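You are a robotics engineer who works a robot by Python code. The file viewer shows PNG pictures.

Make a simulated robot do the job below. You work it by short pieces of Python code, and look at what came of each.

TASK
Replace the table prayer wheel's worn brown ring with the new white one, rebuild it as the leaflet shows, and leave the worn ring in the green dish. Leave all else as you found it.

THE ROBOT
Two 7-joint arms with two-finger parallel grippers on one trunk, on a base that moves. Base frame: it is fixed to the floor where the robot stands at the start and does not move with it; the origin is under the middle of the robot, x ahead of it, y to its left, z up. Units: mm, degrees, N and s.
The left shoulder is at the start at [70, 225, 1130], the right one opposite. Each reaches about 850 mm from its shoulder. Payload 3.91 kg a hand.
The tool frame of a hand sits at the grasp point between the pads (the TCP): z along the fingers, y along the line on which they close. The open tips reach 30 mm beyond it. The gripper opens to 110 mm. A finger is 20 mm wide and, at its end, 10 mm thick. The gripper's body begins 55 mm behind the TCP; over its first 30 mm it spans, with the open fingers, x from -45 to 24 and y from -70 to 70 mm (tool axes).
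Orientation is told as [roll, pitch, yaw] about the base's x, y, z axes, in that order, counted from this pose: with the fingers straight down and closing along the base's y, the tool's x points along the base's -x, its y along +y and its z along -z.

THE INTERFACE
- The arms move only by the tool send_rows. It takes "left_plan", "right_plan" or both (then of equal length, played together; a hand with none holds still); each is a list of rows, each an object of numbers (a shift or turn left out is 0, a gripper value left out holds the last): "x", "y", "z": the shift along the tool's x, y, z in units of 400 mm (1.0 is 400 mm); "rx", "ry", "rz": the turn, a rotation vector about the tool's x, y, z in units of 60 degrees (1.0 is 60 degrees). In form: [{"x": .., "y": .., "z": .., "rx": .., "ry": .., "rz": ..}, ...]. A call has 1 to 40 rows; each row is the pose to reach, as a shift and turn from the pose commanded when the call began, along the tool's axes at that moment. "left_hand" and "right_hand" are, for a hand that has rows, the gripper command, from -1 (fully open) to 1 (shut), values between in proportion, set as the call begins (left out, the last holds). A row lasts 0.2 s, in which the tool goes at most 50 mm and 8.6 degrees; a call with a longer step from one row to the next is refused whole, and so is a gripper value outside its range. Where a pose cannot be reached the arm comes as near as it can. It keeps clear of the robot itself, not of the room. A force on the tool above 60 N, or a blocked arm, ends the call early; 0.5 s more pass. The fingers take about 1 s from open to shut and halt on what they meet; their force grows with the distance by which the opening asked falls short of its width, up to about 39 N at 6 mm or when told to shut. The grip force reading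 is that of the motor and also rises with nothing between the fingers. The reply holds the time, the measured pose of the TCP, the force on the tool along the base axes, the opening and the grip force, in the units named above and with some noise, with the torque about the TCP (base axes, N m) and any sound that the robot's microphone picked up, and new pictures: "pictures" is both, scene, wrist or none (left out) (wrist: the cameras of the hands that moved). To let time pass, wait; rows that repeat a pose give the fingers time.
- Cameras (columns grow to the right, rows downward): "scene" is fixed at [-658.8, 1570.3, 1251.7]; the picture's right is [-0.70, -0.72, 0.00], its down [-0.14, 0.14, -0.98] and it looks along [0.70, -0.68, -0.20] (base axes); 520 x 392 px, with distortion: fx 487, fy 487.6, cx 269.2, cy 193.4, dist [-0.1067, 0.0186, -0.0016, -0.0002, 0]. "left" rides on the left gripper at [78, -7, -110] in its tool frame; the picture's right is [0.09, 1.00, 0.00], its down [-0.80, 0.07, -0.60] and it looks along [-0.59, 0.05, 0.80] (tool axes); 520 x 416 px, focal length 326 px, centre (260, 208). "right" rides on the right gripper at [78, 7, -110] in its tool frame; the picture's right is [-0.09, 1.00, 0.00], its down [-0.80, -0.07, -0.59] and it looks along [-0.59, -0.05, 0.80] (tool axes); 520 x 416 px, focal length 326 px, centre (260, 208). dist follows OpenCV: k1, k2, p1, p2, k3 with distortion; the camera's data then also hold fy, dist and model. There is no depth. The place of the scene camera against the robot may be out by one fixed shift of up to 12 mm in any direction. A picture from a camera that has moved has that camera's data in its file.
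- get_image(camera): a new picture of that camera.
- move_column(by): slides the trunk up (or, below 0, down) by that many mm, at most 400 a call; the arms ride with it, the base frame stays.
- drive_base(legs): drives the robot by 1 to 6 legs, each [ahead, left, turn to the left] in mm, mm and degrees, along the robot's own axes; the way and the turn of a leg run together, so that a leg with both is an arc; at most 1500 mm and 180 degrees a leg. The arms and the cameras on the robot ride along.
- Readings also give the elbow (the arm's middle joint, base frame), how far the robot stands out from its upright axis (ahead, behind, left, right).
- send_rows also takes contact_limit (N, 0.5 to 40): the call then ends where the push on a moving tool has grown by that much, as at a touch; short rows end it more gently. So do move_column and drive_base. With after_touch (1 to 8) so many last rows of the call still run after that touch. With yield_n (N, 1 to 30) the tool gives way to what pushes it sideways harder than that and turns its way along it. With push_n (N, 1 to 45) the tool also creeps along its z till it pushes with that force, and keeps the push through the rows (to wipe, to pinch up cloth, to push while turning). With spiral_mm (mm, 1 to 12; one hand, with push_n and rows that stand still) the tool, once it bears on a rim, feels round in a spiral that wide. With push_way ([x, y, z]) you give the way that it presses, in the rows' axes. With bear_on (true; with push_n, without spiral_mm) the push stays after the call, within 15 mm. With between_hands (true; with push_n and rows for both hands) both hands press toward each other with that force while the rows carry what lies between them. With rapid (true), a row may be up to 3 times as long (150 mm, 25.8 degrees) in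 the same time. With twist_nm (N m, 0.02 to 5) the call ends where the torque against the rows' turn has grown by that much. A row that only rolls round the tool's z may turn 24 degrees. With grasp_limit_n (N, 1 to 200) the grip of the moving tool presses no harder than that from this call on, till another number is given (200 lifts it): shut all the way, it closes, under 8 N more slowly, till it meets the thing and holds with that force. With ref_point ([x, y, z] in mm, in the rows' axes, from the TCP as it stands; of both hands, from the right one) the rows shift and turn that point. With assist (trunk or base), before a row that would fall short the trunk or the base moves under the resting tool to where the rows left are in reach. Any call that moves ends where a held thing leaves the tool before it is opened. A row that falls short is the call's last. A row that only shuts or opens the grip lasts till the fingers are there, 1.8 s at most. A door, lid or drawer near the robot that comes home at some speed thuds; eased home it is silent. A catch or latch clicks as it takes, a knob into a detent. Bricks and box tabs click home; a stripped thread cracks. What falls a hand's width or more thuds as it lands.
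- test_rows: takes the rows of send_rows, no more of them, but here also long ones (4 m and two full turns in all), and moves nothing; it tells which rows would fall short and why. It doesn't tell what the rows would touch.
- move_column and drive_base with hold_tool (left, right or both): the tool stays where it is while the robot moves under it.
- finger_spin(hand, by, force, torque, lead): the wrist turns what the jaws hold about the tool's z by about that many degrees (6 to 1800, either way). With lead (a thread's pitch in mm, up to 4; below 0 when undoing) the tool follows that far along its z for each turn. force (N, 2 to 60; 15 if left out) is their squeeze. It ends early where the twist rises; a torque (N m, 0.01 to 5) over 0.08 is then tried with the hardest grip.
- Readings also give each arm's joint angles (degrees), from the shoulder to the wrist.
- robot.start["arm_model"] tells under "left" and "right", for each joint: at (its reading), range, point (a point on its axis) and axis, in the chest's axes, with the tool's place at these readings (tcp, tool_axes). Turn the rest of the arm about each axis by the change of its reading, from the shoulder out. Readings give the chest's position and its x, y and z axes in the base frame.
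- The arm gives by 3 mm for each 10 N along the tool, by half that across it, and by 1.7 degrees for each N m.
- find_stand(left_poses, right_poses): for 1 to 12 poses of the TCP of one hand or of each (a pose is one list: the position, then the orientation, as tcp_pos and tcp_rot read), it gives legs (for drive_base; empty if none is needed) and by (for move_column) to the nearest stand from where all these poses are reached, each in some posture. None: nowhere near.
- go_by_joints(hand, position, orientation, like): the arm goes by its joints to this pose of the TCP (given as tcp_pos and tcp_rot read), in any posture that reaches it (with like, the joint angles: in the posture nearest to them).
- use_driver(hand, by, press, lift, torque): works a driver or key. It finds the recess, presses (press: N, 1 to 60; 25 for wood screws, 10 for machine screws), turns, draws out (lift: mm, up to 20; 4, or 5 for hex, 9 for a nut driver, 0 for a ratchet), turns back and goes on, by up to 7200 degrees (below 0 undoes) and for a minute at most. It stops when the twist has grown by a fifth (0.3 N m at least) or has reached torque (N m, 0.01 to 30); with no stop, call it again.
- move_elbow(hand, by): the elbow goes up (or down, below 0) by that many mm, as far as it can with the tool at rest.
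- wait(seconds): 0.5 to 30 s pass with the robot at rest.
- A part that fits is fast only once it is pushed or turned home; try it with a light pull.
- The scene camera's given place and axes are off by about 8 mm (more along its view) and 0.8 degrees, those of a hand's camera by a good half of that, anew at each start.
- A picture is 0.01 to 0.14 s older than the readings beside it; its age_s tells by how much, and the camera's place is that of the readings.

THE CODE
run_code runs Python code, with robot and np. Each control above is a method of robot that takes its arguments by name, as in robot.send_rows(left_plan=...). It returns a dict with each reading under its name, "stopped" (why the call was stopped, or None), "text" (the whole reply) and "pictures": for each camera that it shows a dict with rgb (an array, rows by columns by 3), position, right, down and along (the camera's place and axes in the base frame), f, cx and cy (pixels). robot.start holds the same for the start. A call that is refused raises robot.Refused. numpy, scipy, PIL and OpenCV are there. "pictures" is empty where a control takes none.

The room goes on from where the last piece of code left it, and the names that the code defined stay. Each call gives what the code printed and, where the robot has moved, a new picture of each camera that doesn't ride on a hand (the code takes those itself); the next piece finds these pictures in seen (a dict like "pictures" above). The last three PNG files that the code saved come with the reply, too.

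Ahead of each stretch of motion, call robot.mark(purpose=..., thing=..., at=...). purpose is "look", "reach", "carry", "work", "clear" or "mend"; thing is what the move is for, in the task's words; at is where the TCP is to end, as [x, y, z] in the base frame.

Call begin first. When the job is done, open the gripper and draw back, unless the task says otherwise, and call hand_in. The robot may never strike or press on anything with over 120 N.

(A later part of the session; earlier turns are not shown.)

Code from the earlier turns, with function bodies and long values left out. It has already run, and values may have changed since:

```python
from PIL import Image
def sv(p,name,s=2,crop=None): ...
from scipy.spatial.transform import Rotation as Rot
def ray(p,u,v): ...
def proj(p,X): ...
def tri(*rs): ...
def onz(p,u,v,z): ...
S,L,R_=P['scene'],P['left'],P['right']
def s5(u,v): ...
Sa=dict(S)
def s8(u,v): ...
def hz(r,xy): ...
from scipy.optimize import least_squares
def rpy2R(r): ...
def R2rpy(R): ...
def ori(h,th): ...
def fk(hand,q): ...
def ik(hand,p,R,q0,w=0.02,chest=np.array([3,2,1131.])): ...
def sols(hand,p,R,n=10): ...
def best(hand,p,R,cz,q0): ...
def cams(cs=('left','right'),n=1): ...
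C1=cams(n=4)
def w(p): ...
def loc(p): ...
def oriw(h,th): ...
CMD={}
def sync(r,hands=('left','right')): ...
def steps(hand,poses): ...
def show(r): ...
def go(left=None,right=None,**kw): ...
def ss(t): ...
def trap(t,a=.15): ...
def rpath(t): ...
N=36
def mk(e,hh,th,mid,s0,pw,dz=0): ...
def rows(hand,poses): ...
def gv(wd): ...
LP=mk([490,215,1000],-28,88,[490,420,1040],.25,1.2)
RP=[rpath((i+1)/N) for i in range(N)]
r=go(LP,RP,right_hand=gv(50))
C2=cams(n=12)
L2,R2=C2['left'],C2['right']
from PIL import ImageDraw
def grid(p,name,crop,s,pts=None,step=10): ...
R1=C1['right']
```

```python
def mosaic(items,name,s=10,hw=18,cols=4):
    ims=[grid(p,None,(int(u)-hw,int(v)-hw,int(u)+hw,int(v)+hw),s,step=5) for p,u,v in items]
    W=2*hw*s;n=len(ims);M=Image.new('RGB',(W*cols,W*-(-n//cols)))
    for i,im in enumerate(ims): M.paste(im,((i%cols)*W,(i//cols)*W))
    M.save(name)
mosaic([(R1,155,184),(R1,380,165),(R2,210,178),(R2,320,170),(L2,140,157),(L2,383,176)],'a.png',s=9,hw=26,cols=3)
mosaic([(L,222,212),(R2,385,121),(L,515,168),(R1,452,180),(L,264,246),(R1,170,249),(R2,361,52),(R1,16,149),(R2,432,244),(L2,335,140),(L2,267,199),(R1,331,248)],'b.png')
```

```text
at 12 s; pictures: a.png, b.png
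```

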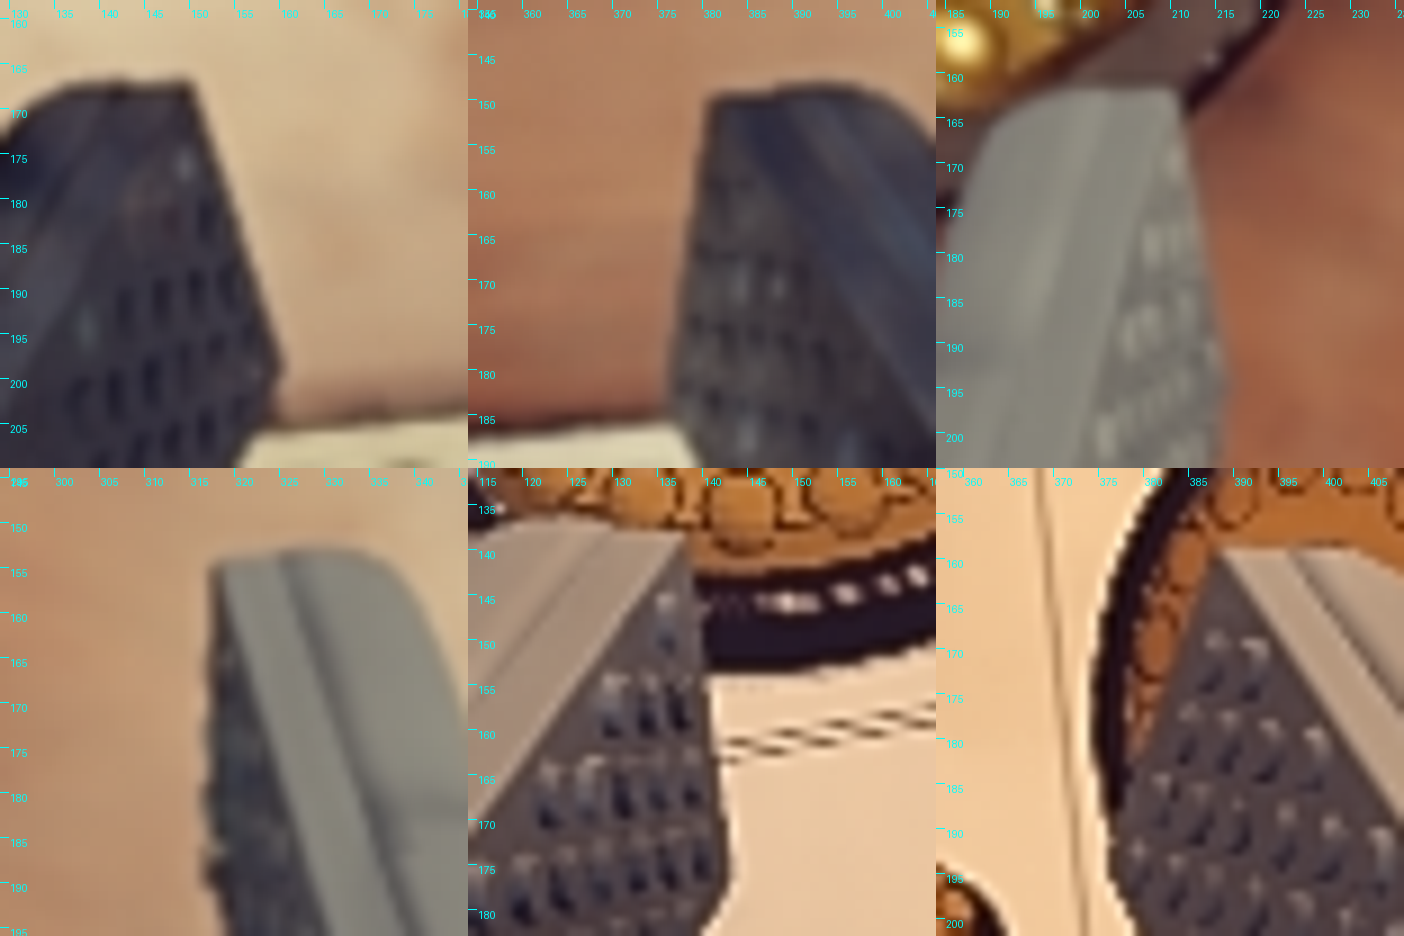

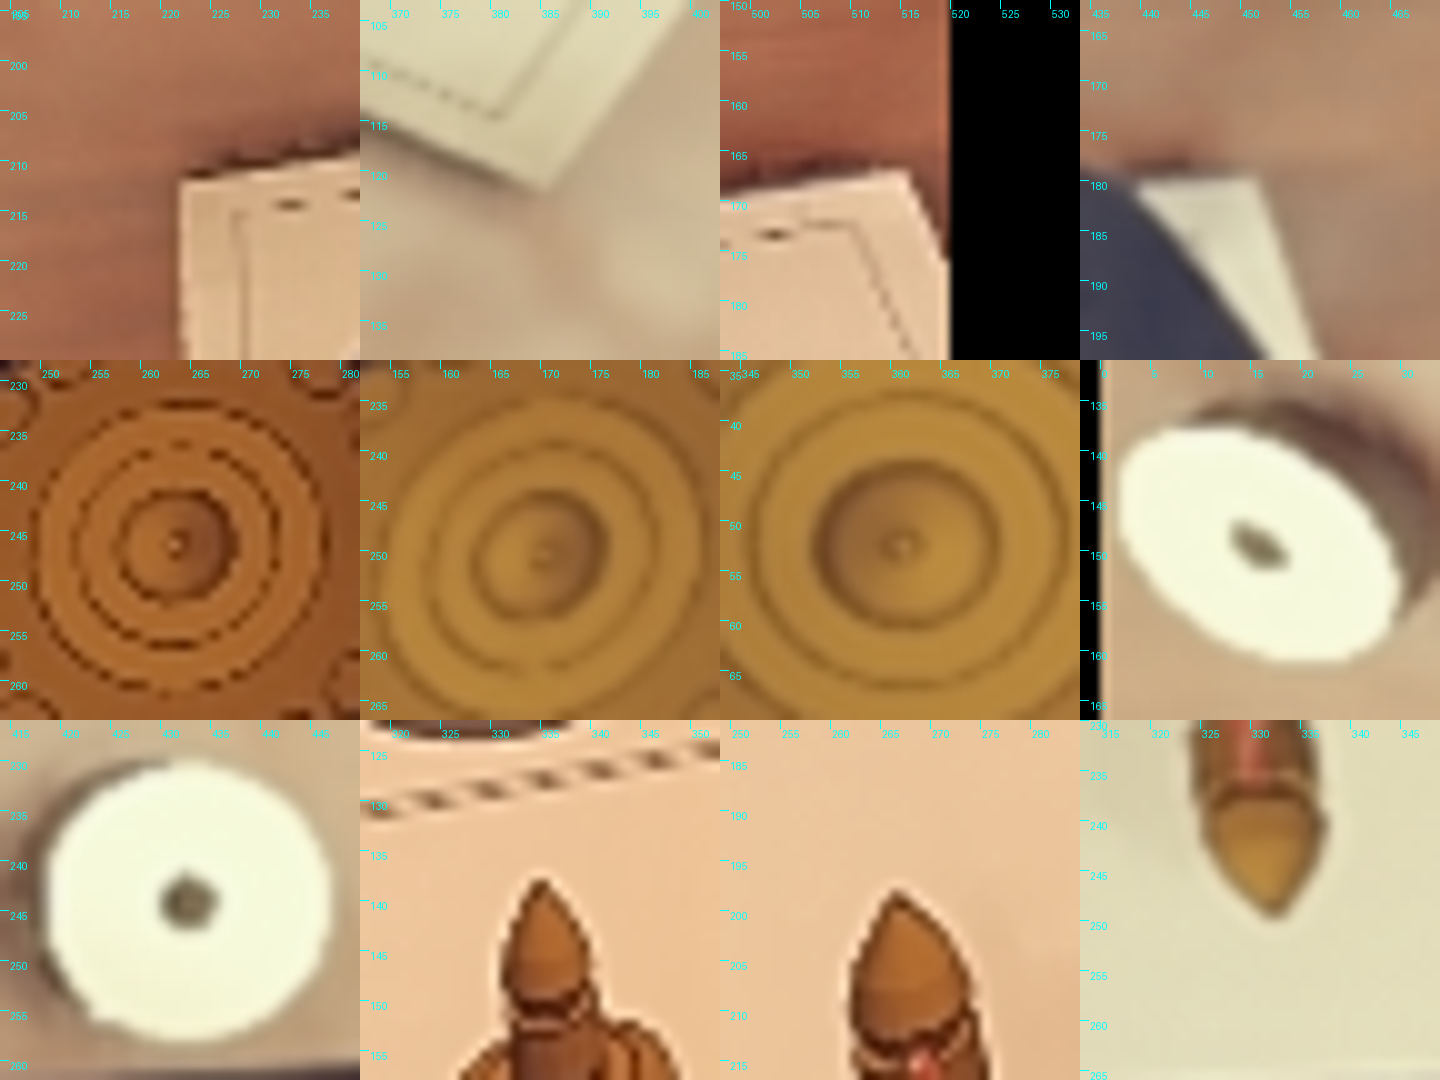

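```python
def toolcam(h,n=10):
    acc=[]
    for i in range(n):
        g=robot.get_image(camera=h);p=g['pictures'][h]
        if h+'_tcp_pos' in g: tp,tr=np.array(g[h+'_tcp_pos']),rpy2R(g[h+'_tcp_rot'])
        else: tp,tr=np.array(r[h+'_tcp_pos']),rpy2R(r[h+'_tcp_rot'])
        acc.append(np.stack([tr.T@(p['position']-tp)]+[tr.T@p[k] for k in('right','down','along')]))
    a=np.mean(acc,0);print(h,a.round(4),list(g.keys())[:5])
    return dict(position=a[0],right=a[1],down=a[2],along=a[3],f=326.3,cx=260.,cy=208.)
TL,TR=toolcam('left'),toolcam('right')
def corr(p,c):
    M=np.stack([p['right'],p['down'],p['along']],1);q=dict(p)
    q['position']=p['position']+M@c[:3];M=M@Rot.from_rotvec(np.radians(c[3:6])).as_matrix()
    q['right'],q['down'],q['along']=M.T;return q
V={'L0':(L,'left'),'L2':(L2,'left'),'R0':(R_,'right'),'R1':(R1,'right'),'R2':(R2,'right'),'S':(S,'scene'),'TL':(TL,'left'),'TR':(TR,'right')}
PTS={'lfR':([602,464,787],{'L0':(222,212.2),'R2':(385.6,122.2)}),
'lfL':([479,890,787],{'L0':(515.6,167),'R1':(451.7,179.8),'S':(169.4,264.7)}),
'above':([630,510,840],{'L0':(263.7,246.5),'R1':(170.5,250.2),'R2':(361.3,52.4)}),
'ring':([524,330,797],{'R1':(15.7,149.5),'R2':(432.8,244.1),'S':(289,225.1)}),
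'f6':([560,730,850],{'L2':(266.7,198),'R1':(332.4,250),'S':(193.4,225)}),
'f7':([600,630,900],{'L2':(335.1,137.8),'S':(207,205.5)}),
'corner':([393,192,785],{'L0':(2,60),'S':(339,228)})}
AX={'tip':(985,{'R1':(295.6,226.2),'R2':(87,51.8),'L2':(456.3,155.2),'S':(237.75,189.6)})}
def px(o,s,l): return [(o[0]+u/s,o[1]+v/s) for u,v in l]
CIR={'lid':(930,29,{'R2':px((70,30),7,[(385,81),(520,120),(620,225),(651,360),(600,520),(500,606),(375,637),(220,580),(135,460),(118,360)]),'R1':px((210,55),7,[(315,930),(360,815),(450,740),(575,707),(700,738),(790,820),(823,925),(780,1035),(370,1055)]),'L0':px((200,60),4,[(925,465),(900,418),(830,392),(672,520),(690,455)])}),
'base':(800,61,{'R2':px((70,30),7,[(760,246),(900,277),(1030,370),(1110,530),(1118,680),(1050,860),(760,1012),(520,950),(400,800),(372,680)]),'R1':px((210,55),7,[(128,510),(160,660),(260,770),(900,450),(880,600),(810,710),(540,122),(300,190)])})}
FING=[('TR',(150.2,167),1,-55),('TR',(160.4,199),-1,-55),('TR',(380.6,149.4),1,55),('TR',(376,184),-1,55),('TR',(210.6,162),1,-25.2),('TR',(216.3,195),-1,-25.2),('TR',(317.5,155.2),1,25.2),('TL',(138.2,139),1,-55),('TL',(143,176),-1,-55),('TL',(388.6,159),1,55),('TL',(376,194.5),-1,55)]
def BA(verbose=True):
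    names=list(PTS);ax=list(AX);ci=list(CIR)
    x0=np.r_[np.zeros(18),[430,645],[10,30,0],np.ravel([PTS[n][0] for n in names]),[AX[n][0] for n in ax],np.ravel([CIR[n][:2] for n in ci])]
    def un(x):
        c={'left':x[:6],'right':x[6:12],'scene':x[12:18]};i=23
        P_={n:x[i+3*k:i+3*k+3] for k,n in enumerate(names)};i+=3*len(names)
        A={n:x[i+k] for k,n in enumerate(ax)};i+=len(ax)
        C={n:x[i+2*k:i+2*k+2] for k,n in enumerate(ci)}
        return c,x[18:20],x[20:23],P_,A,C
    def f(x,det=False):
        c,xy,fg,P_,A,C=un(x);cv={k:corr(p,c[h]) for k,(p,h) in V.items()};res={}
        res['prior']=np.r_[x[:3]/3,x[3:6]/.45,x[6:9]/3,x[9:12]/.45,x[12:15]/8,x[15:18]/.8,(fg[0]-10)/1,(fg[1]-30)/.7,fg[2]/.7]
        for n in names:
            for k,uv in PTS[n][1].items(): res[n+k]=(proj(cv[k],P_[n])[0]-uv)/(.7 if n!='corner' else 2)
        for n in ax:
            for k,uv in AX[n][1].items(): res[n+k]=(proj(cv[k],[*xy,A[n]])[0]-uv)/.7
        for n in ci:
            for k,l in CIR[n][2].items():
                e=[]
                for uv in l:
                    o,d=ray(cv[k],*uv);t=(C[n][0]-o[2])/d[2];e.append((np.linalg.norm((o+t*d)[:2]-xy)-C[n][1])*326/t/1.2)
                res[n+k]=np.array(e)
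        for j,(k,uv,sx,y) in enumerate(FING): res['fg%d'%j]=(proj(cv[k],[sx*fg[0],y+np.sign(y)*fg[2],fg[1]])[0]-uv)/.6
        return res if det else np.concatenate(list(res.values()))
    s=least_squares(f,x0,loss='soft_l1',f_scale=2)
    out=un(s.x)
    if verbose:
        for k,v in f(s.x,True).items():
            if abs(v).max()>1.2: print(k,v.round(1))
        c,xy,fg,P_,A,C=out
        sd=np.sqrt(np.diag(np.linalg.inv(s.jac.T@s.jac)))
        print({k:v.round(2) for k,v in c.items()});print('axis',xy.round(1),sd[18:20].round(1),loc([*xy,0]),'fing',fg.round(1))
        print({k:v.round(1) for k,v in P_.items()},{k:round(v,1) for k,v in A.items()},{k:v.round(1) for k,v in C.items()})
    return out
CAL,WXY,FG,PP,AA,CC=BA()
```

```text
left [[ 7.763970e+01 -6.716500e+00 -1.090904e+02]
 [ 8.830000e-02  9.960000e-01  3.000000e-04]
 [-8.008000e-01  7.110000e-02 -5.946000e-01]
 [-5.923000e-01  5.220000e-02  8.040000e-01]] ['stopped', 'text', 'taken', 'pictures']
right [[ 7.656870e+01  5.643300e+00 -1.095132e+02]
 [-8.650000e-02  9.962000e-01  5.000000e-04]
 [-8.015000e-01 -6.930000e-02 -5.940000e-01]
 [-5.917000e-01 -5.180000e-02  8.045000e-01]] ['stopped', 'text', 'taken', 'pictures']
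prior [-0.3  0.2  2.   0.9 -0.7 -0.1 -0.2 -1.1 -2.4  0.3 -0.7 -0.5 -0.4  0.
 -0.4  0.5  0.2  0.5 -0.4 -2.8  1.3]
tipR1 [-0.8  1.6]
lidR1 [-0.5 -0.6 -0.1  0.5  0.1 -0.1  0.6  0.6 -1.3]
lidL0 [ 0.2 -1.  -1.5 -0.2  0.2]
fg6 [ 0.3 -1.2]
{'left': array([-0.89,  0.72,  6.11,  0.43, -0.31, -0.06]), 'right': array([-0.49, -3.31, -7.27,  0.12, -0.3 , -0.22]), 'scene': array([-3.21,  0.08, -3.03,  0.38,  0.15,  0.39])}
axis [432.3 643.9] [0.3 0.3] [502.9  69.1   0. ] fing [ 9.6 28.   0.9]
{'lfR': array([581.6, 462.5, 807.7]), 'lfL': array([469.4, 871.9, 801.3]), 'above': array([597.7, 528.3, 859.8]), 'ring': array([511.9, 333.9, 809. ]), 'f6': array([550.5, 725.8, 873.8]), 'f7': array([605.1, 632.7, 913.8]), 'corner': array([390.3, 198.2, 794.2])} {'tip': np.float64(987.5)} {'lid': array([938.5,  29.5]), 'base': array([816. ,  61.9])}
at 12 s; pictures: none, as the robot has not moved
```

```python
TL['position']=np.array([78,-7,-110.]);TR['position']=np.array([78,7,-110.])
import inspect
src=None
CAL,WXY,FG,PP,AA,CC=BA()
def circ(xy,z,rad,n=48): 
    a=np.linspace(0,2*np.pi,n,endpoint=False);return np.stack([xy[0]+rad*np.cos(a),xy[1]+rad*np.sin(a),np.full(n,z)],1)
Sc=corr(Sa,CAL['scene'])
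def s12(u,v): return ray(Sc,210+u/12,180+v/12)
def hzr(r_,xy,rad=0):
    o,d=r_; t=((np.array(xy)-o[:2])@d[:2]-rad*np.linalg.norm(d[:2]))/(d[:2]@d[:2]); return round((o+t*d)[2],1)
for n,uv,rad in [('tip',(335,115),0),('budwide',(335,205),11),('cyltop',(335,230),11),('finbot',(335,310),11),('lidtop',(335,335),29.5),('lidbot',(335,415),29.5),('band1',(335,455),29.5),('band2',(340,590),29.5),('drumbot',(340,620),29.5),('ringbot',(345,650),15),('stembot',(345,755),11),('basetop',(345,872),62),('basebot',(345,920),62)]: print(n,hzr(s12(*uv),WXY,rad))
L2c=corr(L2,CAL['left']);R2c=corr(R2,CAL['right']);R1c=corr(R1,CAL['right'])
def fitc(p,uvs,z):
    return [round(np.linalg.norm(onz(p,u,v,z)[:2]-WXY),1) for u,v in uvs]
for n,uv,rad in [('budwide',(320+880/7,130+418/7),11),('lidbot',(320+500/7,130+845/7),29.5),('band1',(320+520/7,130+930/7),29.5)]:
    o,d=ray(L2c,*uv);ts=np.arange(100,400,.1);X=o+ts[:,None]*d;k=np.argmax(np.linalg.norm(X[:,:2]-WXY,axis=1)<rad);print('L2',n,X[k].round(1))
mod=np.vstack([circ(WXY,z,rad) for z,rad in [(CC['lid'][0],29.5),(CC['base'][0],62),(862,29.5),(943,11.5),(960,11.5)]])
grid(R2c,'a.png',(70,30,250,190),6,proj(R2c,mod));grid(R1c,'b.png',(210,55,360,240),6,proj(R1c,mod));grid(Sc,'c.png',(210,180,270,265),12,proj(Sc,mod))
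```

```text
prior [-0.2 -0.   2.2  0.8 -0.6 -0.  -0.8 -0.7 -2.2  0.7 -0.2 -0.3 -0.3 -0.1
 -0.3  0.4  0.2  0.6 -0.4 -1.7  1.8]
tipL2 [1.3 1. ]
fg4 [-1.4  1. ]
fg6 [ 0.8 -1.3]
{'left': array([-0.74, -0.  ,  6.47,  0.35, -0.27, -0.01]), 'right': array([-2.38, -2.25, -6.46,  0.3 , -0.08, -0.13]), 'scene': array([-2.65, -0.52, -2.72,  0.35,  0.15,  0.51])}
axis [432.  643.4] [0.3 0.3] [502.5  68.6   0. ] fing [ 9.6 28.8  1.3]
{'lfR': array([581.3, 462.8, 807.9]), 'lfL': array([469.4, 871.8, 801.8]), 'above': array([597.3, 528.5, 859.6]), 'ring': array([511.7, 334.2, 808.2]), 'f6': array([550.6, 725.3, 873.8]), 'f7': array([605. , 632.4, 913.9]), 'corner': array([390.3, 198.8, 793.3])} {'tip': np.float64(987.9)} {'lid': array([939.5,  29.3]), 'base': array([817.3,  61.5])}
tip 989.7
budwide 969.1
cyltop 962.8
finbot 942.5
lidtop 940.2
lidbot 920.1
band1 909.9
band2 875.5
drumbot 867.8
ringbot 856.0
stembot 827.4
basetop 812.9
basebot 800.6
L2 budwide [422.8 649.4 969. ]
L2 lidbot [421.1 670.7 918.7]
L2 band1 [416.3 668.3 910.8]
at 12 s; pictures: a.png, b.png, c.png
```

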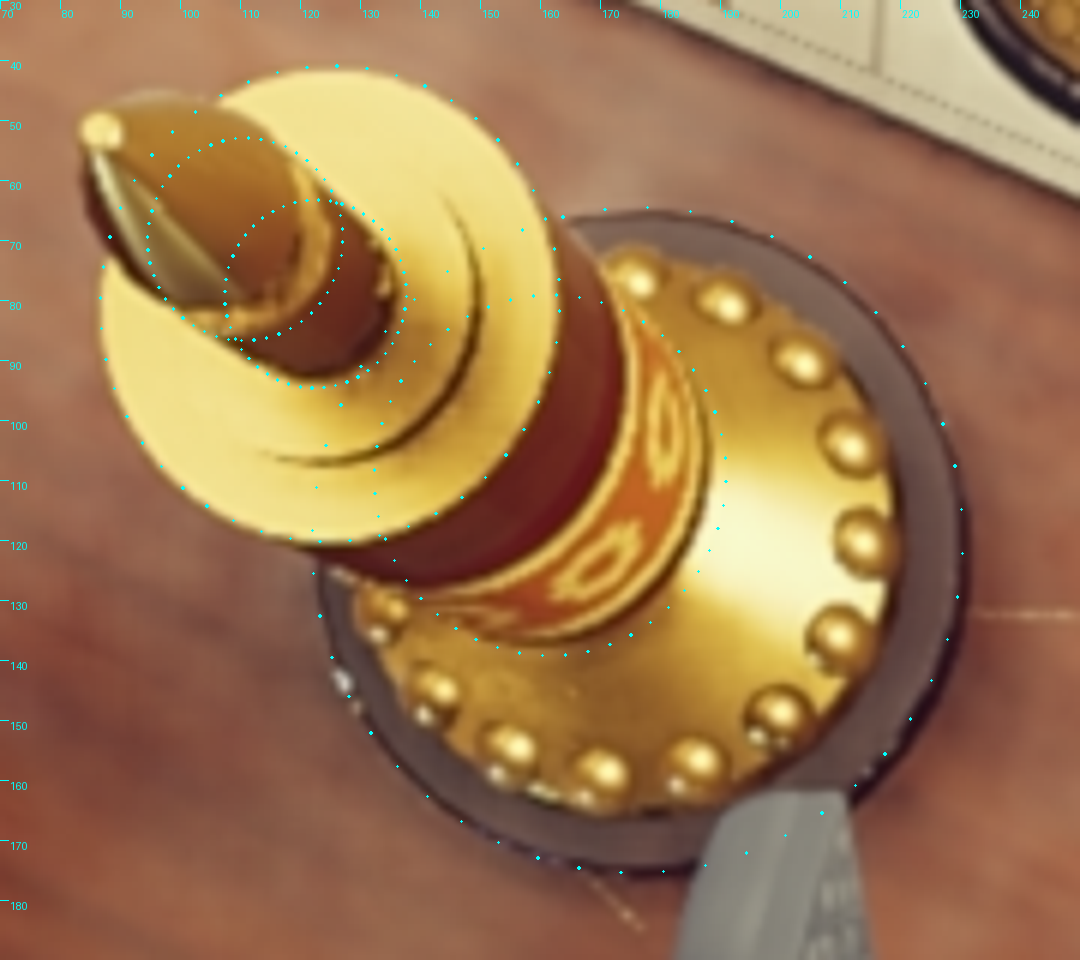

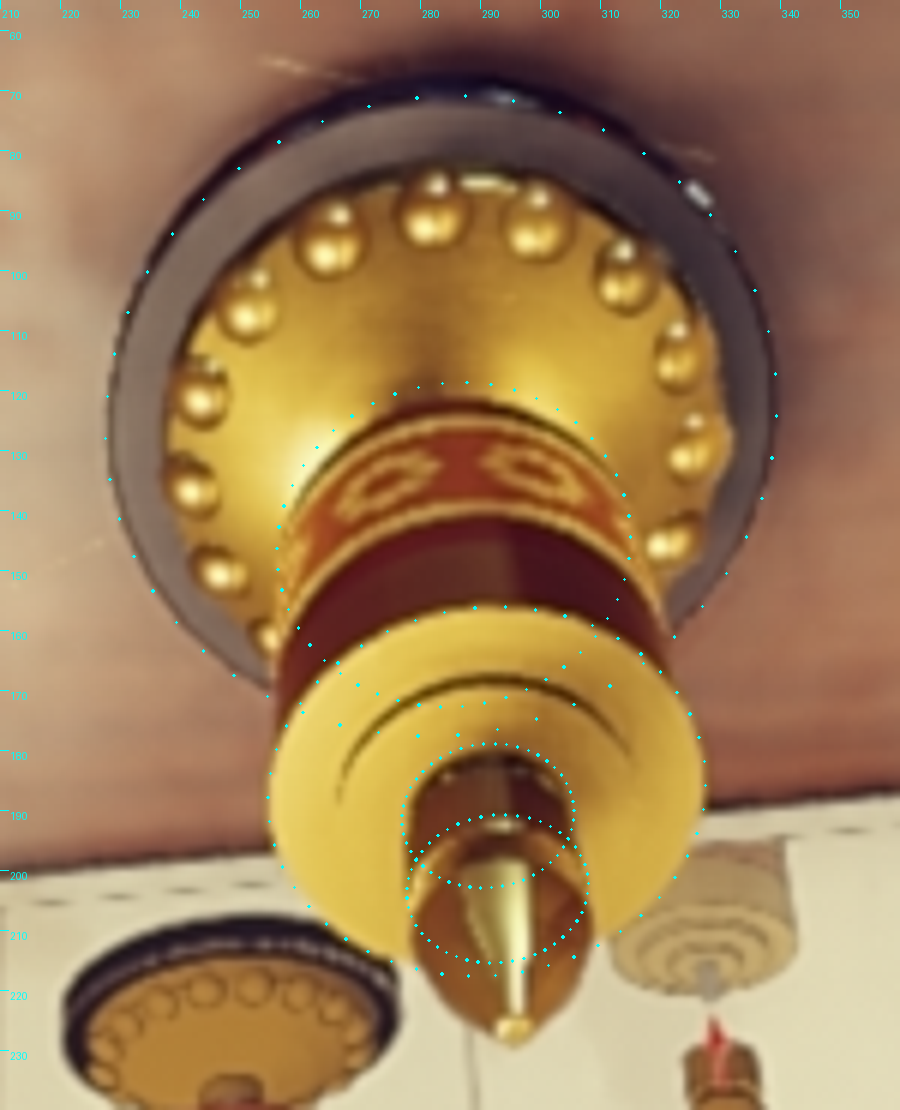

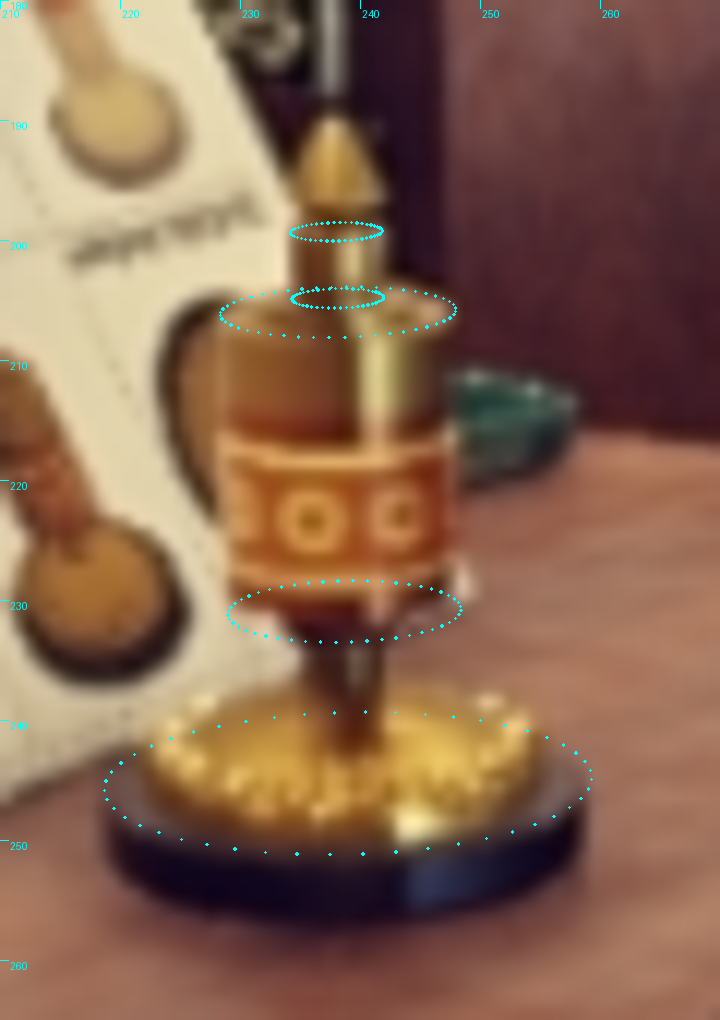

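```python
AXW=np.array([WXY[0],WXY[1],0.]);UP=np.array([0,0,1.])
RL=oriw(-50,90);RR=oriw(35,35)
def slerp(Ra,Rb,s): return Ra@Rot.from_rotvec(s*Rot.from_matrix(Ra.T@Rb).as_rotvec()).as_matrix()
def bez(ps,s):
    ps=[np.array(p,float) for p in ps]
    while len(ps)>1: ps=[(1-s)*a+s*b for a,b in zip(ps,ps[1:])]
    return ps[0]
def curve(hand,ctrl,R,n,rs=(0,1),a=.2):
    p0,Ra=CMD[hand];ps=[p0]+list(ctrl)
    ts=np.linspace(0,1,200);X=np.array([bez(ps,t) for t in ts]);d=np.r_[0,np.cumsum(np.linalg.norm(np.diff(X,axis=0),axis=1))]
    out=[]
    for i in range(n):
        s=trap((i+1)/n,a);t=np.interp(s*d[-1],d,ts) if d[-1]>1e-6 else s
        out.append((bez(ps,t),slerp(Ra,R,ss((s-rs[0])/(rs[1]-rs[0])))))
    return out
def tcpR(G,R=None,gz=20): 
    R=RR if R is None else R
    return np.array(G,float)-gz*R[:,2]
gL=AXW+893*UP-4*RL[:,2]
LP=curve('left',[gL-130*RL[:,2]+30*UP,gL-90*RL[:,2],gL-12*RL[:,2]],RL,16,(0,.6))
gR=tcpR(AXW+958.5*UP)
RP=curve('right',[gR-70*RR[:,2]+25*UP,gR-55*RR[:,2]+10*UP,gR-14*RR[:,2]],RR,16,(0,.6))
for (p,R),(q,Q) in zip(LP,RP):
    f=[p+R@[0,y,30] for y in(-55,55)];g=[q+Q@[0,y,30] for y in(-25,25)]
    print([round(np.linalg.norm((x-AXW)[:2])) for x in f],round(p[2]),[round(np.linalg.norm((x-AXW)[:2])) for x in g],round(g[0][2]))
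t=robot.test_rows(left_plan=rows('left',LP),right_plan=rows('right',RP));print(t['text'])
```

```text
[184, 84] 998 [111, 150] 1016
[180, 82] 993 [105, 144] 1017
[172, 80] 984 [96, 134] 1018
[161, 79] 973 [85, 121] 1019
[149, 81] 961 [74, 108] 1020
[136, 84] 949 [64, 95] 1021
[122, 87] 937 [54, 82] 1020
[108, 87] 925 [46, 69] 1018
[94, 83] 914 [39, 57] 1015
[81, 75] 906 [35, 46] 1008
[70, 67] 900 [32, 37] 999
[61, 60] 896 [29, 31] 989
[56, 56] 894 [27, 27] 978
[55, 55] 893 [26, 26] 969
[56, 56] 893 [25, 25] 964
[57, 57] 893 [25, 25] 962
every row is in reach
at 12 s; pictures: scene
```

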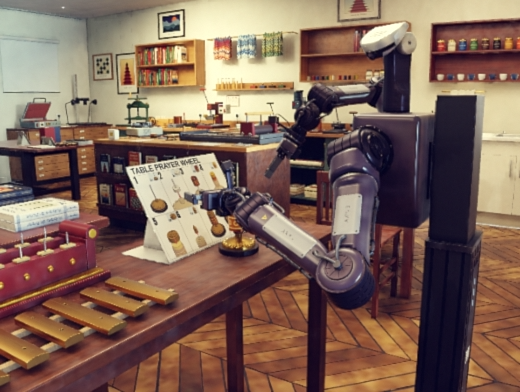

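```python
robot.mark(purpose='reach',thing='prayer wheel drum and finial',at=gL.round(0).tolist())
r=go(LP,RP)
C3=cams(n=6);L3=corr(C3['left'],CAL['left']);R3=corr(C3['right'],CAL['right'])
mod=np.vstack([circ(WXY,z,rad) for z,rad in [(939.5,29.3),(817.3,61.5),(868,29.3),(919,29.3),(944,11),(961,11),(988,2)]])
grid(L3,'l.png',(0,0,520,300),3,proj(L3,mod),step=20);grid(R3,'r.png',(130,40,390,290),5,proj(R3,mod))
```

```text
t 15.9 stopped None
left pos [418.6, 651.1, 891.5] loc [491.3  79.4 891.5] rot [67.9, 89.8, -147.7] F [-0.1, 0.1, 0.2] T [0.01, -0.02, 0.0] w 109.9 gf 0.1 q [-8.1, 36.8, -15.1, 117.5, -21.9, 6.7, -147.5] el [ 55.6 401.9 883.7]
right pos [416.4, 626.8, 987.1] loc [483.3  56.4 987.1] rot [0.0, 35.2, -130.9] F [0.8, -0.2, -0.7] T [-0.01, -0.05, -0.02] w 50.4 gf 0.1 q [122.8, 19.0, -108.2, 112.9, -53.7, -5.0, -28.5] el [ 318.2 -304.2 1280.9]
>> left joints allow a turn about the tool's z of: [30.0, -300.0]
>> right joints allow a turn about the tool's z of: [210.0, -170.0]
at 16 s; pictures: scene, l.png, r.png
```

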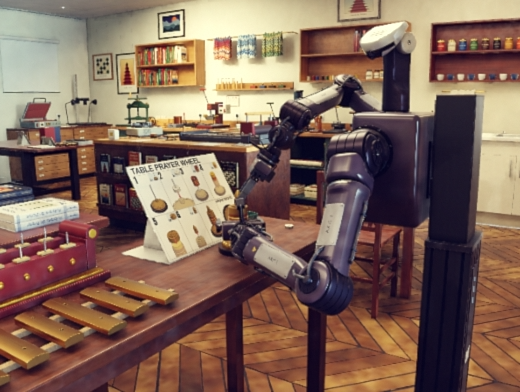

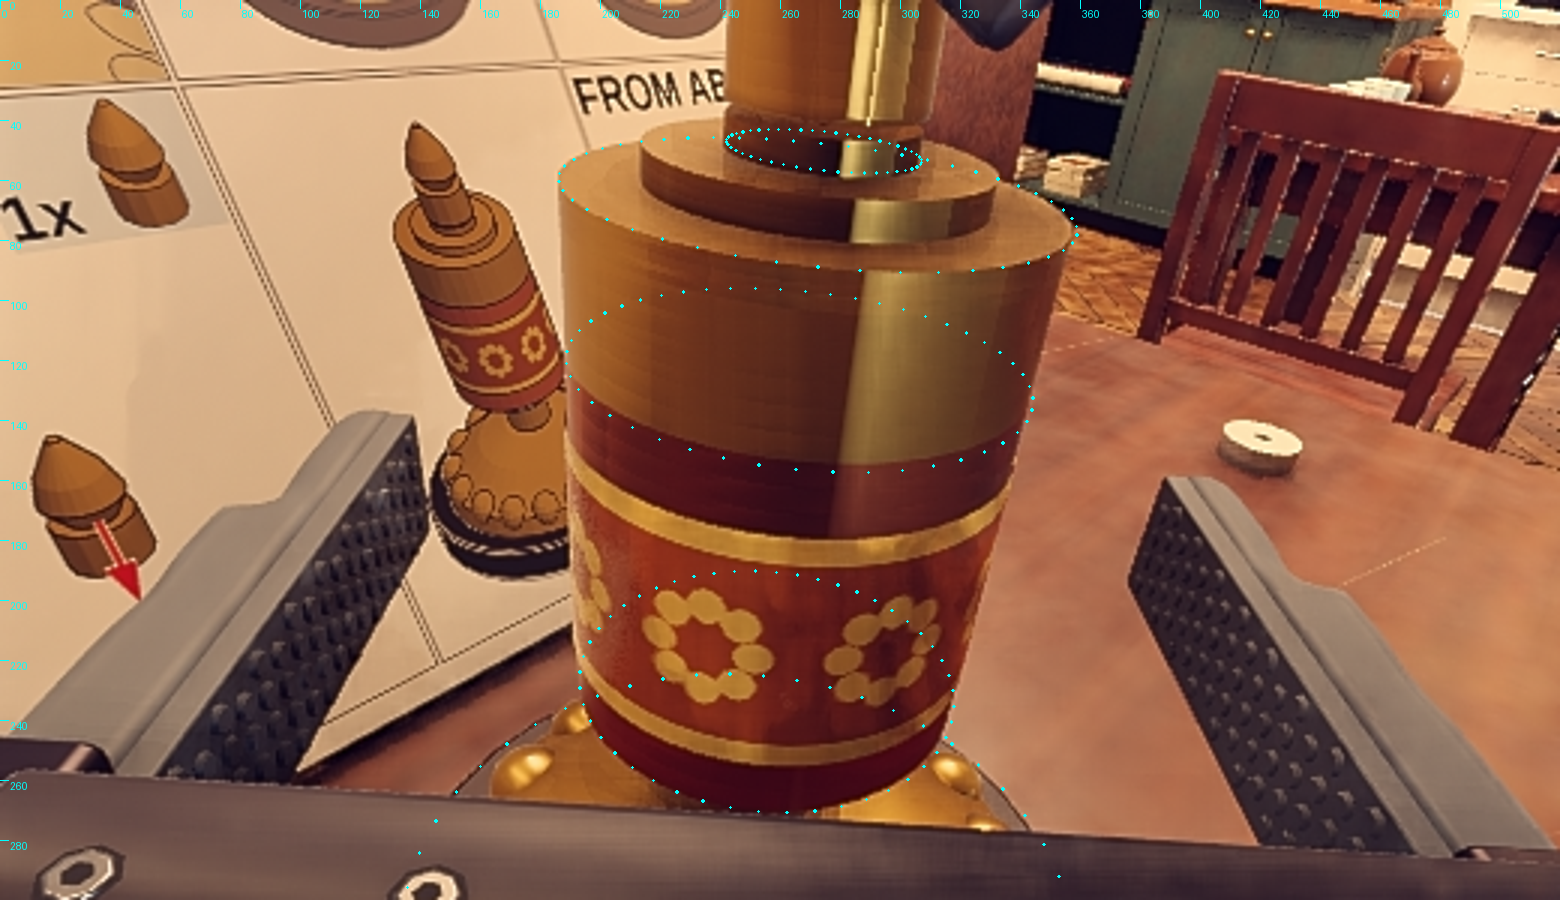

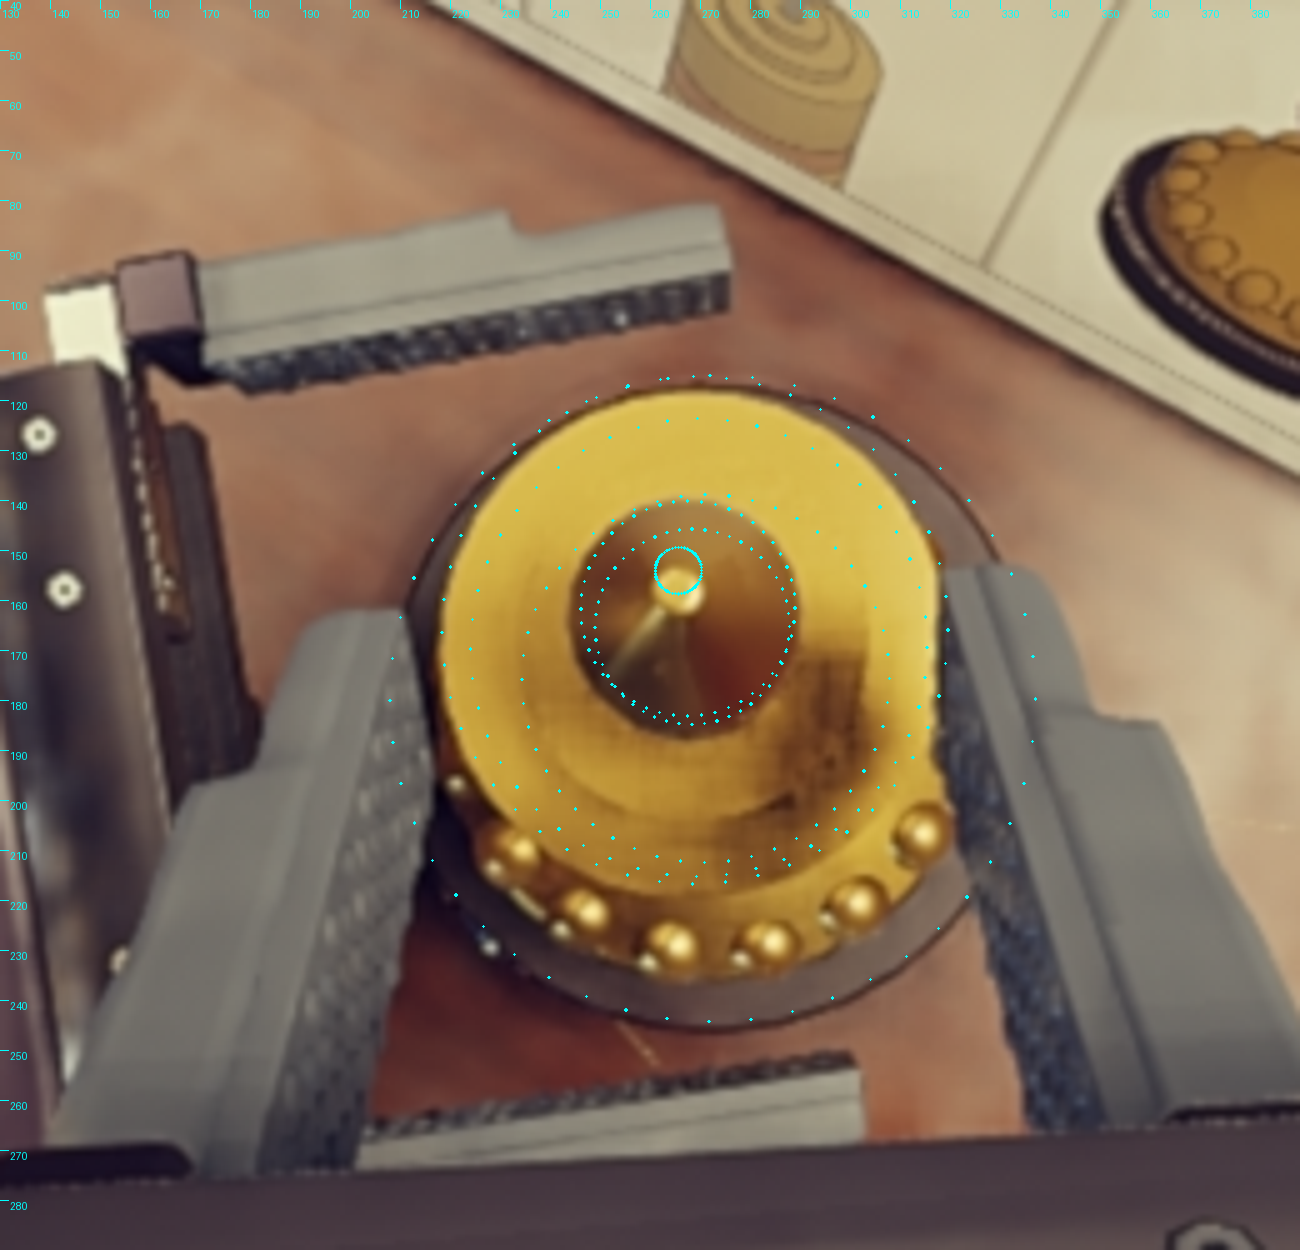

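```python
V['L3']=(C3['left'],'left');V['R3']=(C3['right'],'right')
AX['tip'][1]['R3']=(130+679/5,40+591/5)
CIR['lid'][2]['L3']=px((0,0),3,[(560,180),(620,220),(750,258),(900,272),(1020,260),(1076,232),(1040,197),(600,153)])
CIR['lid'][2]['R3']=px((130,40),5,[(690,390),(560,425),(470,520),(438,650),(470,770),(560,862),(690,897),(820,862),(900,500),(810,420)])
CIR['base'][2]['R3']=px((130,40),5,[(720,1025),(860,995),(960,912),(560,985),(990,545),(880,430),(420,580)])
PTS['ring'][1]['L3']=(1263/3,438/3)
PTS['f7'][1]['L3']=(416/3,123/3)
CAL,WXY,FG,PP,AA,CC=BA()
L3=corr(C3['left'],CAL['left']);R3=corr(C3['right'],CAL['right'])
def hitz(p,u,v,rad):
    o,d=ray(p,u,v);ts=np.arange(50,500,.05);X=o+ts[:,None]*d;k=np.argmax(np.linalg.norm(X[:,:2]-WXY,axis=1)<rad);return round(X[k,2],1)
def sil(p,u,v):
    o,d=ray(p,u,v);t=((WXY-o[:2])@d[:2])/(d[:2]@d[:2]);X=o+t*d;return round(np.linalg.norm(X[:2]-WXY),1),round(X[2],1)
print('step2',sil(L3,640/3,142/3),sil(L3,998/3,180/3),'step3',sil(L3,725/3,112/3),sil(L3,923/3,132/3),'fin',sil(L3,726/3,50/3),sil(L3,938/3,60/3))
print('s2top',hitz(L3,850/3,200/3,20),'s3bot',hitz(L3,850/3,178/3,11),'s3top',hitz(L3,850/3,141/3,11),'finbot',hitz(L3,850/3,120/3,11.3),'lidbot',hitz(L3,850/3,464/3,29.3),'drumbot',hitz(L3,770/3,812/3,29.3))
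print('bud',[np.linalg.norm(onz(R3,130+u/5,40+v/5,969)[:2]-WXY).round(1) for u,v in [(570,615),(800,615),(685,498),(685,740)]])
grid(L3,'l.png',(200,0,360,100),8)
```

```text
prior [-0.2 -0.1  1.9  0.8 -0.6  0.2 -0.8 -1.1 -2.2  0.3 -0.1 -0.8 -0.2  0.
 -0.1  0.5  0.1  0.7 -0.3 -0.5  2.3]
ringL3 [1.2 0.6]
tipL2 [1.8 1.2]
tipR3 [-0.6 -1.7]
lidL3 [ 1.2 -1.7  0.8  0.1 -2.7 -0.7 -1.1 -0.5]
fg2 [0.5 1.7]
fg4 [-1.8  1.1]
fg6 [ 1.8 -0.6]
fg9 [-2.  -0.7]
fg10 [-1.5 -1.5]
{'left': array([-0.58, -0.17,  5.79,  0.38, -0.27,  0.09]), 'right': array([-2.54, -3.22, -6.74,  0.14, -0.02, -0.34]), 'scene': array([-1.21,  0.17, -1.  ,  0.41,  0.1 ,  0.52])}
axis [431.4 643.1] [0.2 0.2] [501.8  68.5   0. ] fing [ 9.7 29.7  1.6]
{'lfR': array([582.5, 462.8, 805.4]), 'lfL': array([468.5, 871.3, 802.9]), 'above': array([597. , 528.9, 860.3]), 'ring': array([512.8, 334.8, 809.5]), 'f6': array([549.7, 725.4, 874.9]), 'f7': array([600.4, 634.9, 916.5]), 'corner': array([388.5, 200.6, 795.4])} {'tip': np.float64(988.3)} {'lid': array([940.1,  29.1]), 'base': array([817.8,  61.4])}
step2 (np.float64(20.9), np.float64(944.0)) (np.float64(19.2), np.float64(944.0)) step3 (np.float64(11.7), np.float64(947.5)) (np.float64(10.2), np.float64(947.6)) fin (np.float64(11.9), np.float64(953.4)) (np.float64(10.6), np.float64(954.5))
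s2top 944.0 s3bot 944.1 s3top 947.6 finbot 949.5 lidbot 920.5 drumbot 868.5
bud [np.float64(11.2), np.float64(11.3), np.float64(11.0), np.float64(12.6)]
at 16 s; pictures: l.png
```

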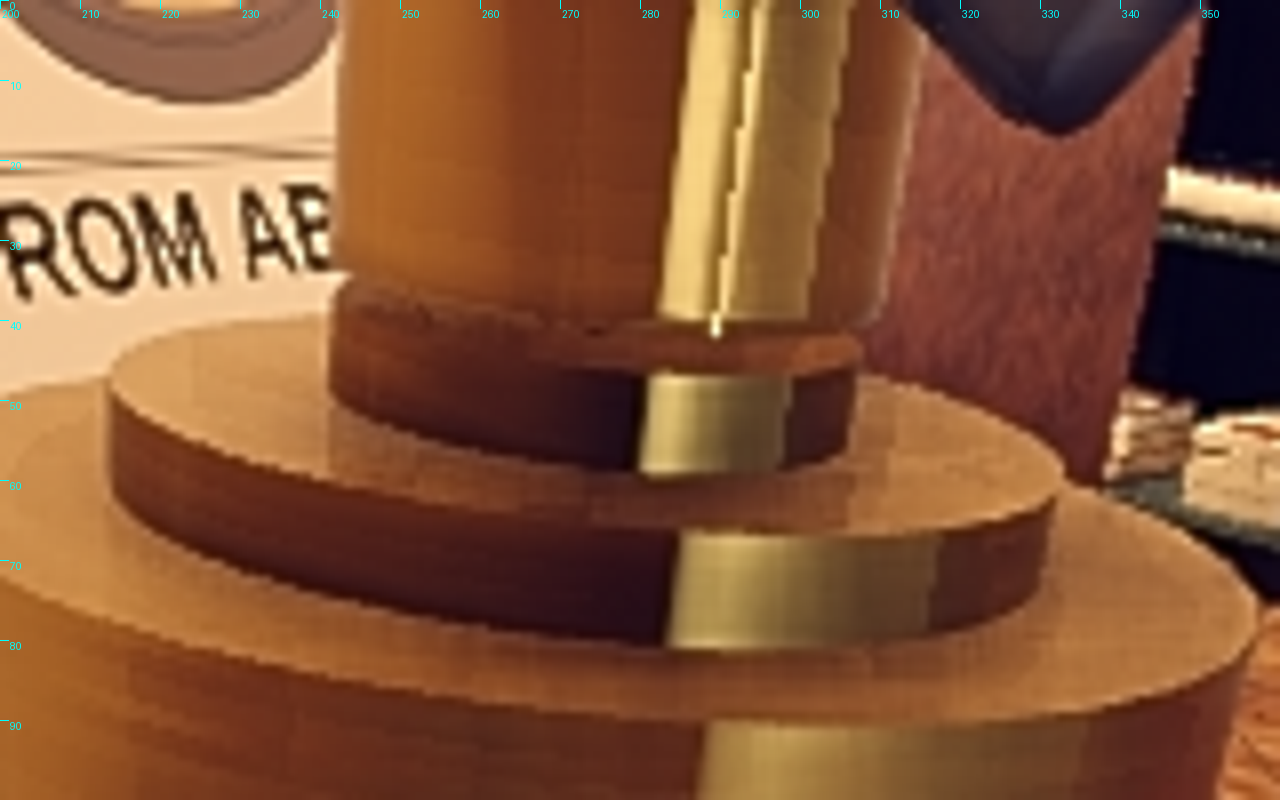

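```python
AXW=np.array([WXY[0],WXY[1],0.])
gL=AXW+894*UP-6*RL[:,2];gR=tcpR(AXW+965.5*UP)
LP=curve('left',[gL],RL,3);RP=curve('right',[gR],RR,3)
r=go(LP,RP)
robot.mark(purpose='work',thing='drum and finial',at=gR.round(0).tolist())
r=go([CMD['left']]*6,[CMD['right']]*6,left_hand=1,right_hand=1,grasp_limit_n=32)
def look(tag,l=(0,0,520,300),rr=(130,40,390,290),pts=None,sl=3,sr=5,n=6):
    C=cams(n=n);a=corr(C['left'],CAL['left']);b=corr(C['right'],CAL['right']);SH[tag]=C
    if l: grid(a,'l.png',l,sl,None if pts is None else proj(a,pts),step=20)
    if rr: grid(b,'r.png',rr,sr,None if pts is None else proj(b,pts))
    return a,b
SH={}
L4,R4=look('grip',pts=np.vstack([circ(WXY,z,rad) for z,rad in [(940,29.1),(817.8,61.4),(949.5,11.3),(988.3,2)]]))
```

```text
t 16.8 stopped None
left pos [426.3, 645.5, 893.2] loc [497.4  72.1 893.2] rot [66.6, 89.9, -149.0] F [0.2, 0.5, 0.1] T [0.03, -0.02, 0.02] w 109.9 gf 0.2 q [-6.4, 35.1, -15.8, 116.8, -22.7, 5.4, -148.1] el [ 61.8 393.8 882.9]
right pos [421.2, 631.4, 982.2] loc [489.1  59.7 982.2] rot [0.0, 35.2, -130.9] F [-0.2, 0.0, -0.2] T [0.04, 0.02, 0.01] w 50.4 gf 0.1 q [121.9, 18.0, -108.7, 111.2, -53.1, -5.3, -29.3] el [ 321.9 -297.8 1277.3]
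>> left joints allow a turn about the tool's z of: [30.0, -280.0]
>> right joints allow a turn about the tool's z of: [210.0, -170.0]
t 20.0 stopped None
left pos [426.6, 646.0, 894.4] loc [497.9  72.5 894.4] rot [-112.8, 89.9, 31.6] F [2.6, 2.3, 2.1] T [0.0, -0.07, 0.03] w 57.2 gf 30.0 q [-6.3, 35.3, -15.8, 116.7, -22.7, 5.8, -148.1] el [ 65.  393.8 881.1]
right pos [423.2, 631.5, 982.4] loc [491.   59.3 982.4] rot [0.2, 34.7, -131.1] F [2.1, -1.0, 0.0] T [-0.03, -0.02, -0.02] w 22.0 gf 29.4 q [122.0, 17.8, -108.5, 111.0, -53.6, -4.9, -29.2] el [ 321.6 -297.7 1278.7]
>> left joints allow a turn about the tool's z of: [30.0, -280.0]
>> right joints allow a turn about the tool's z of: [210.0, -170.0]
at 20 s; pictures: scene, l.png, r.png
```

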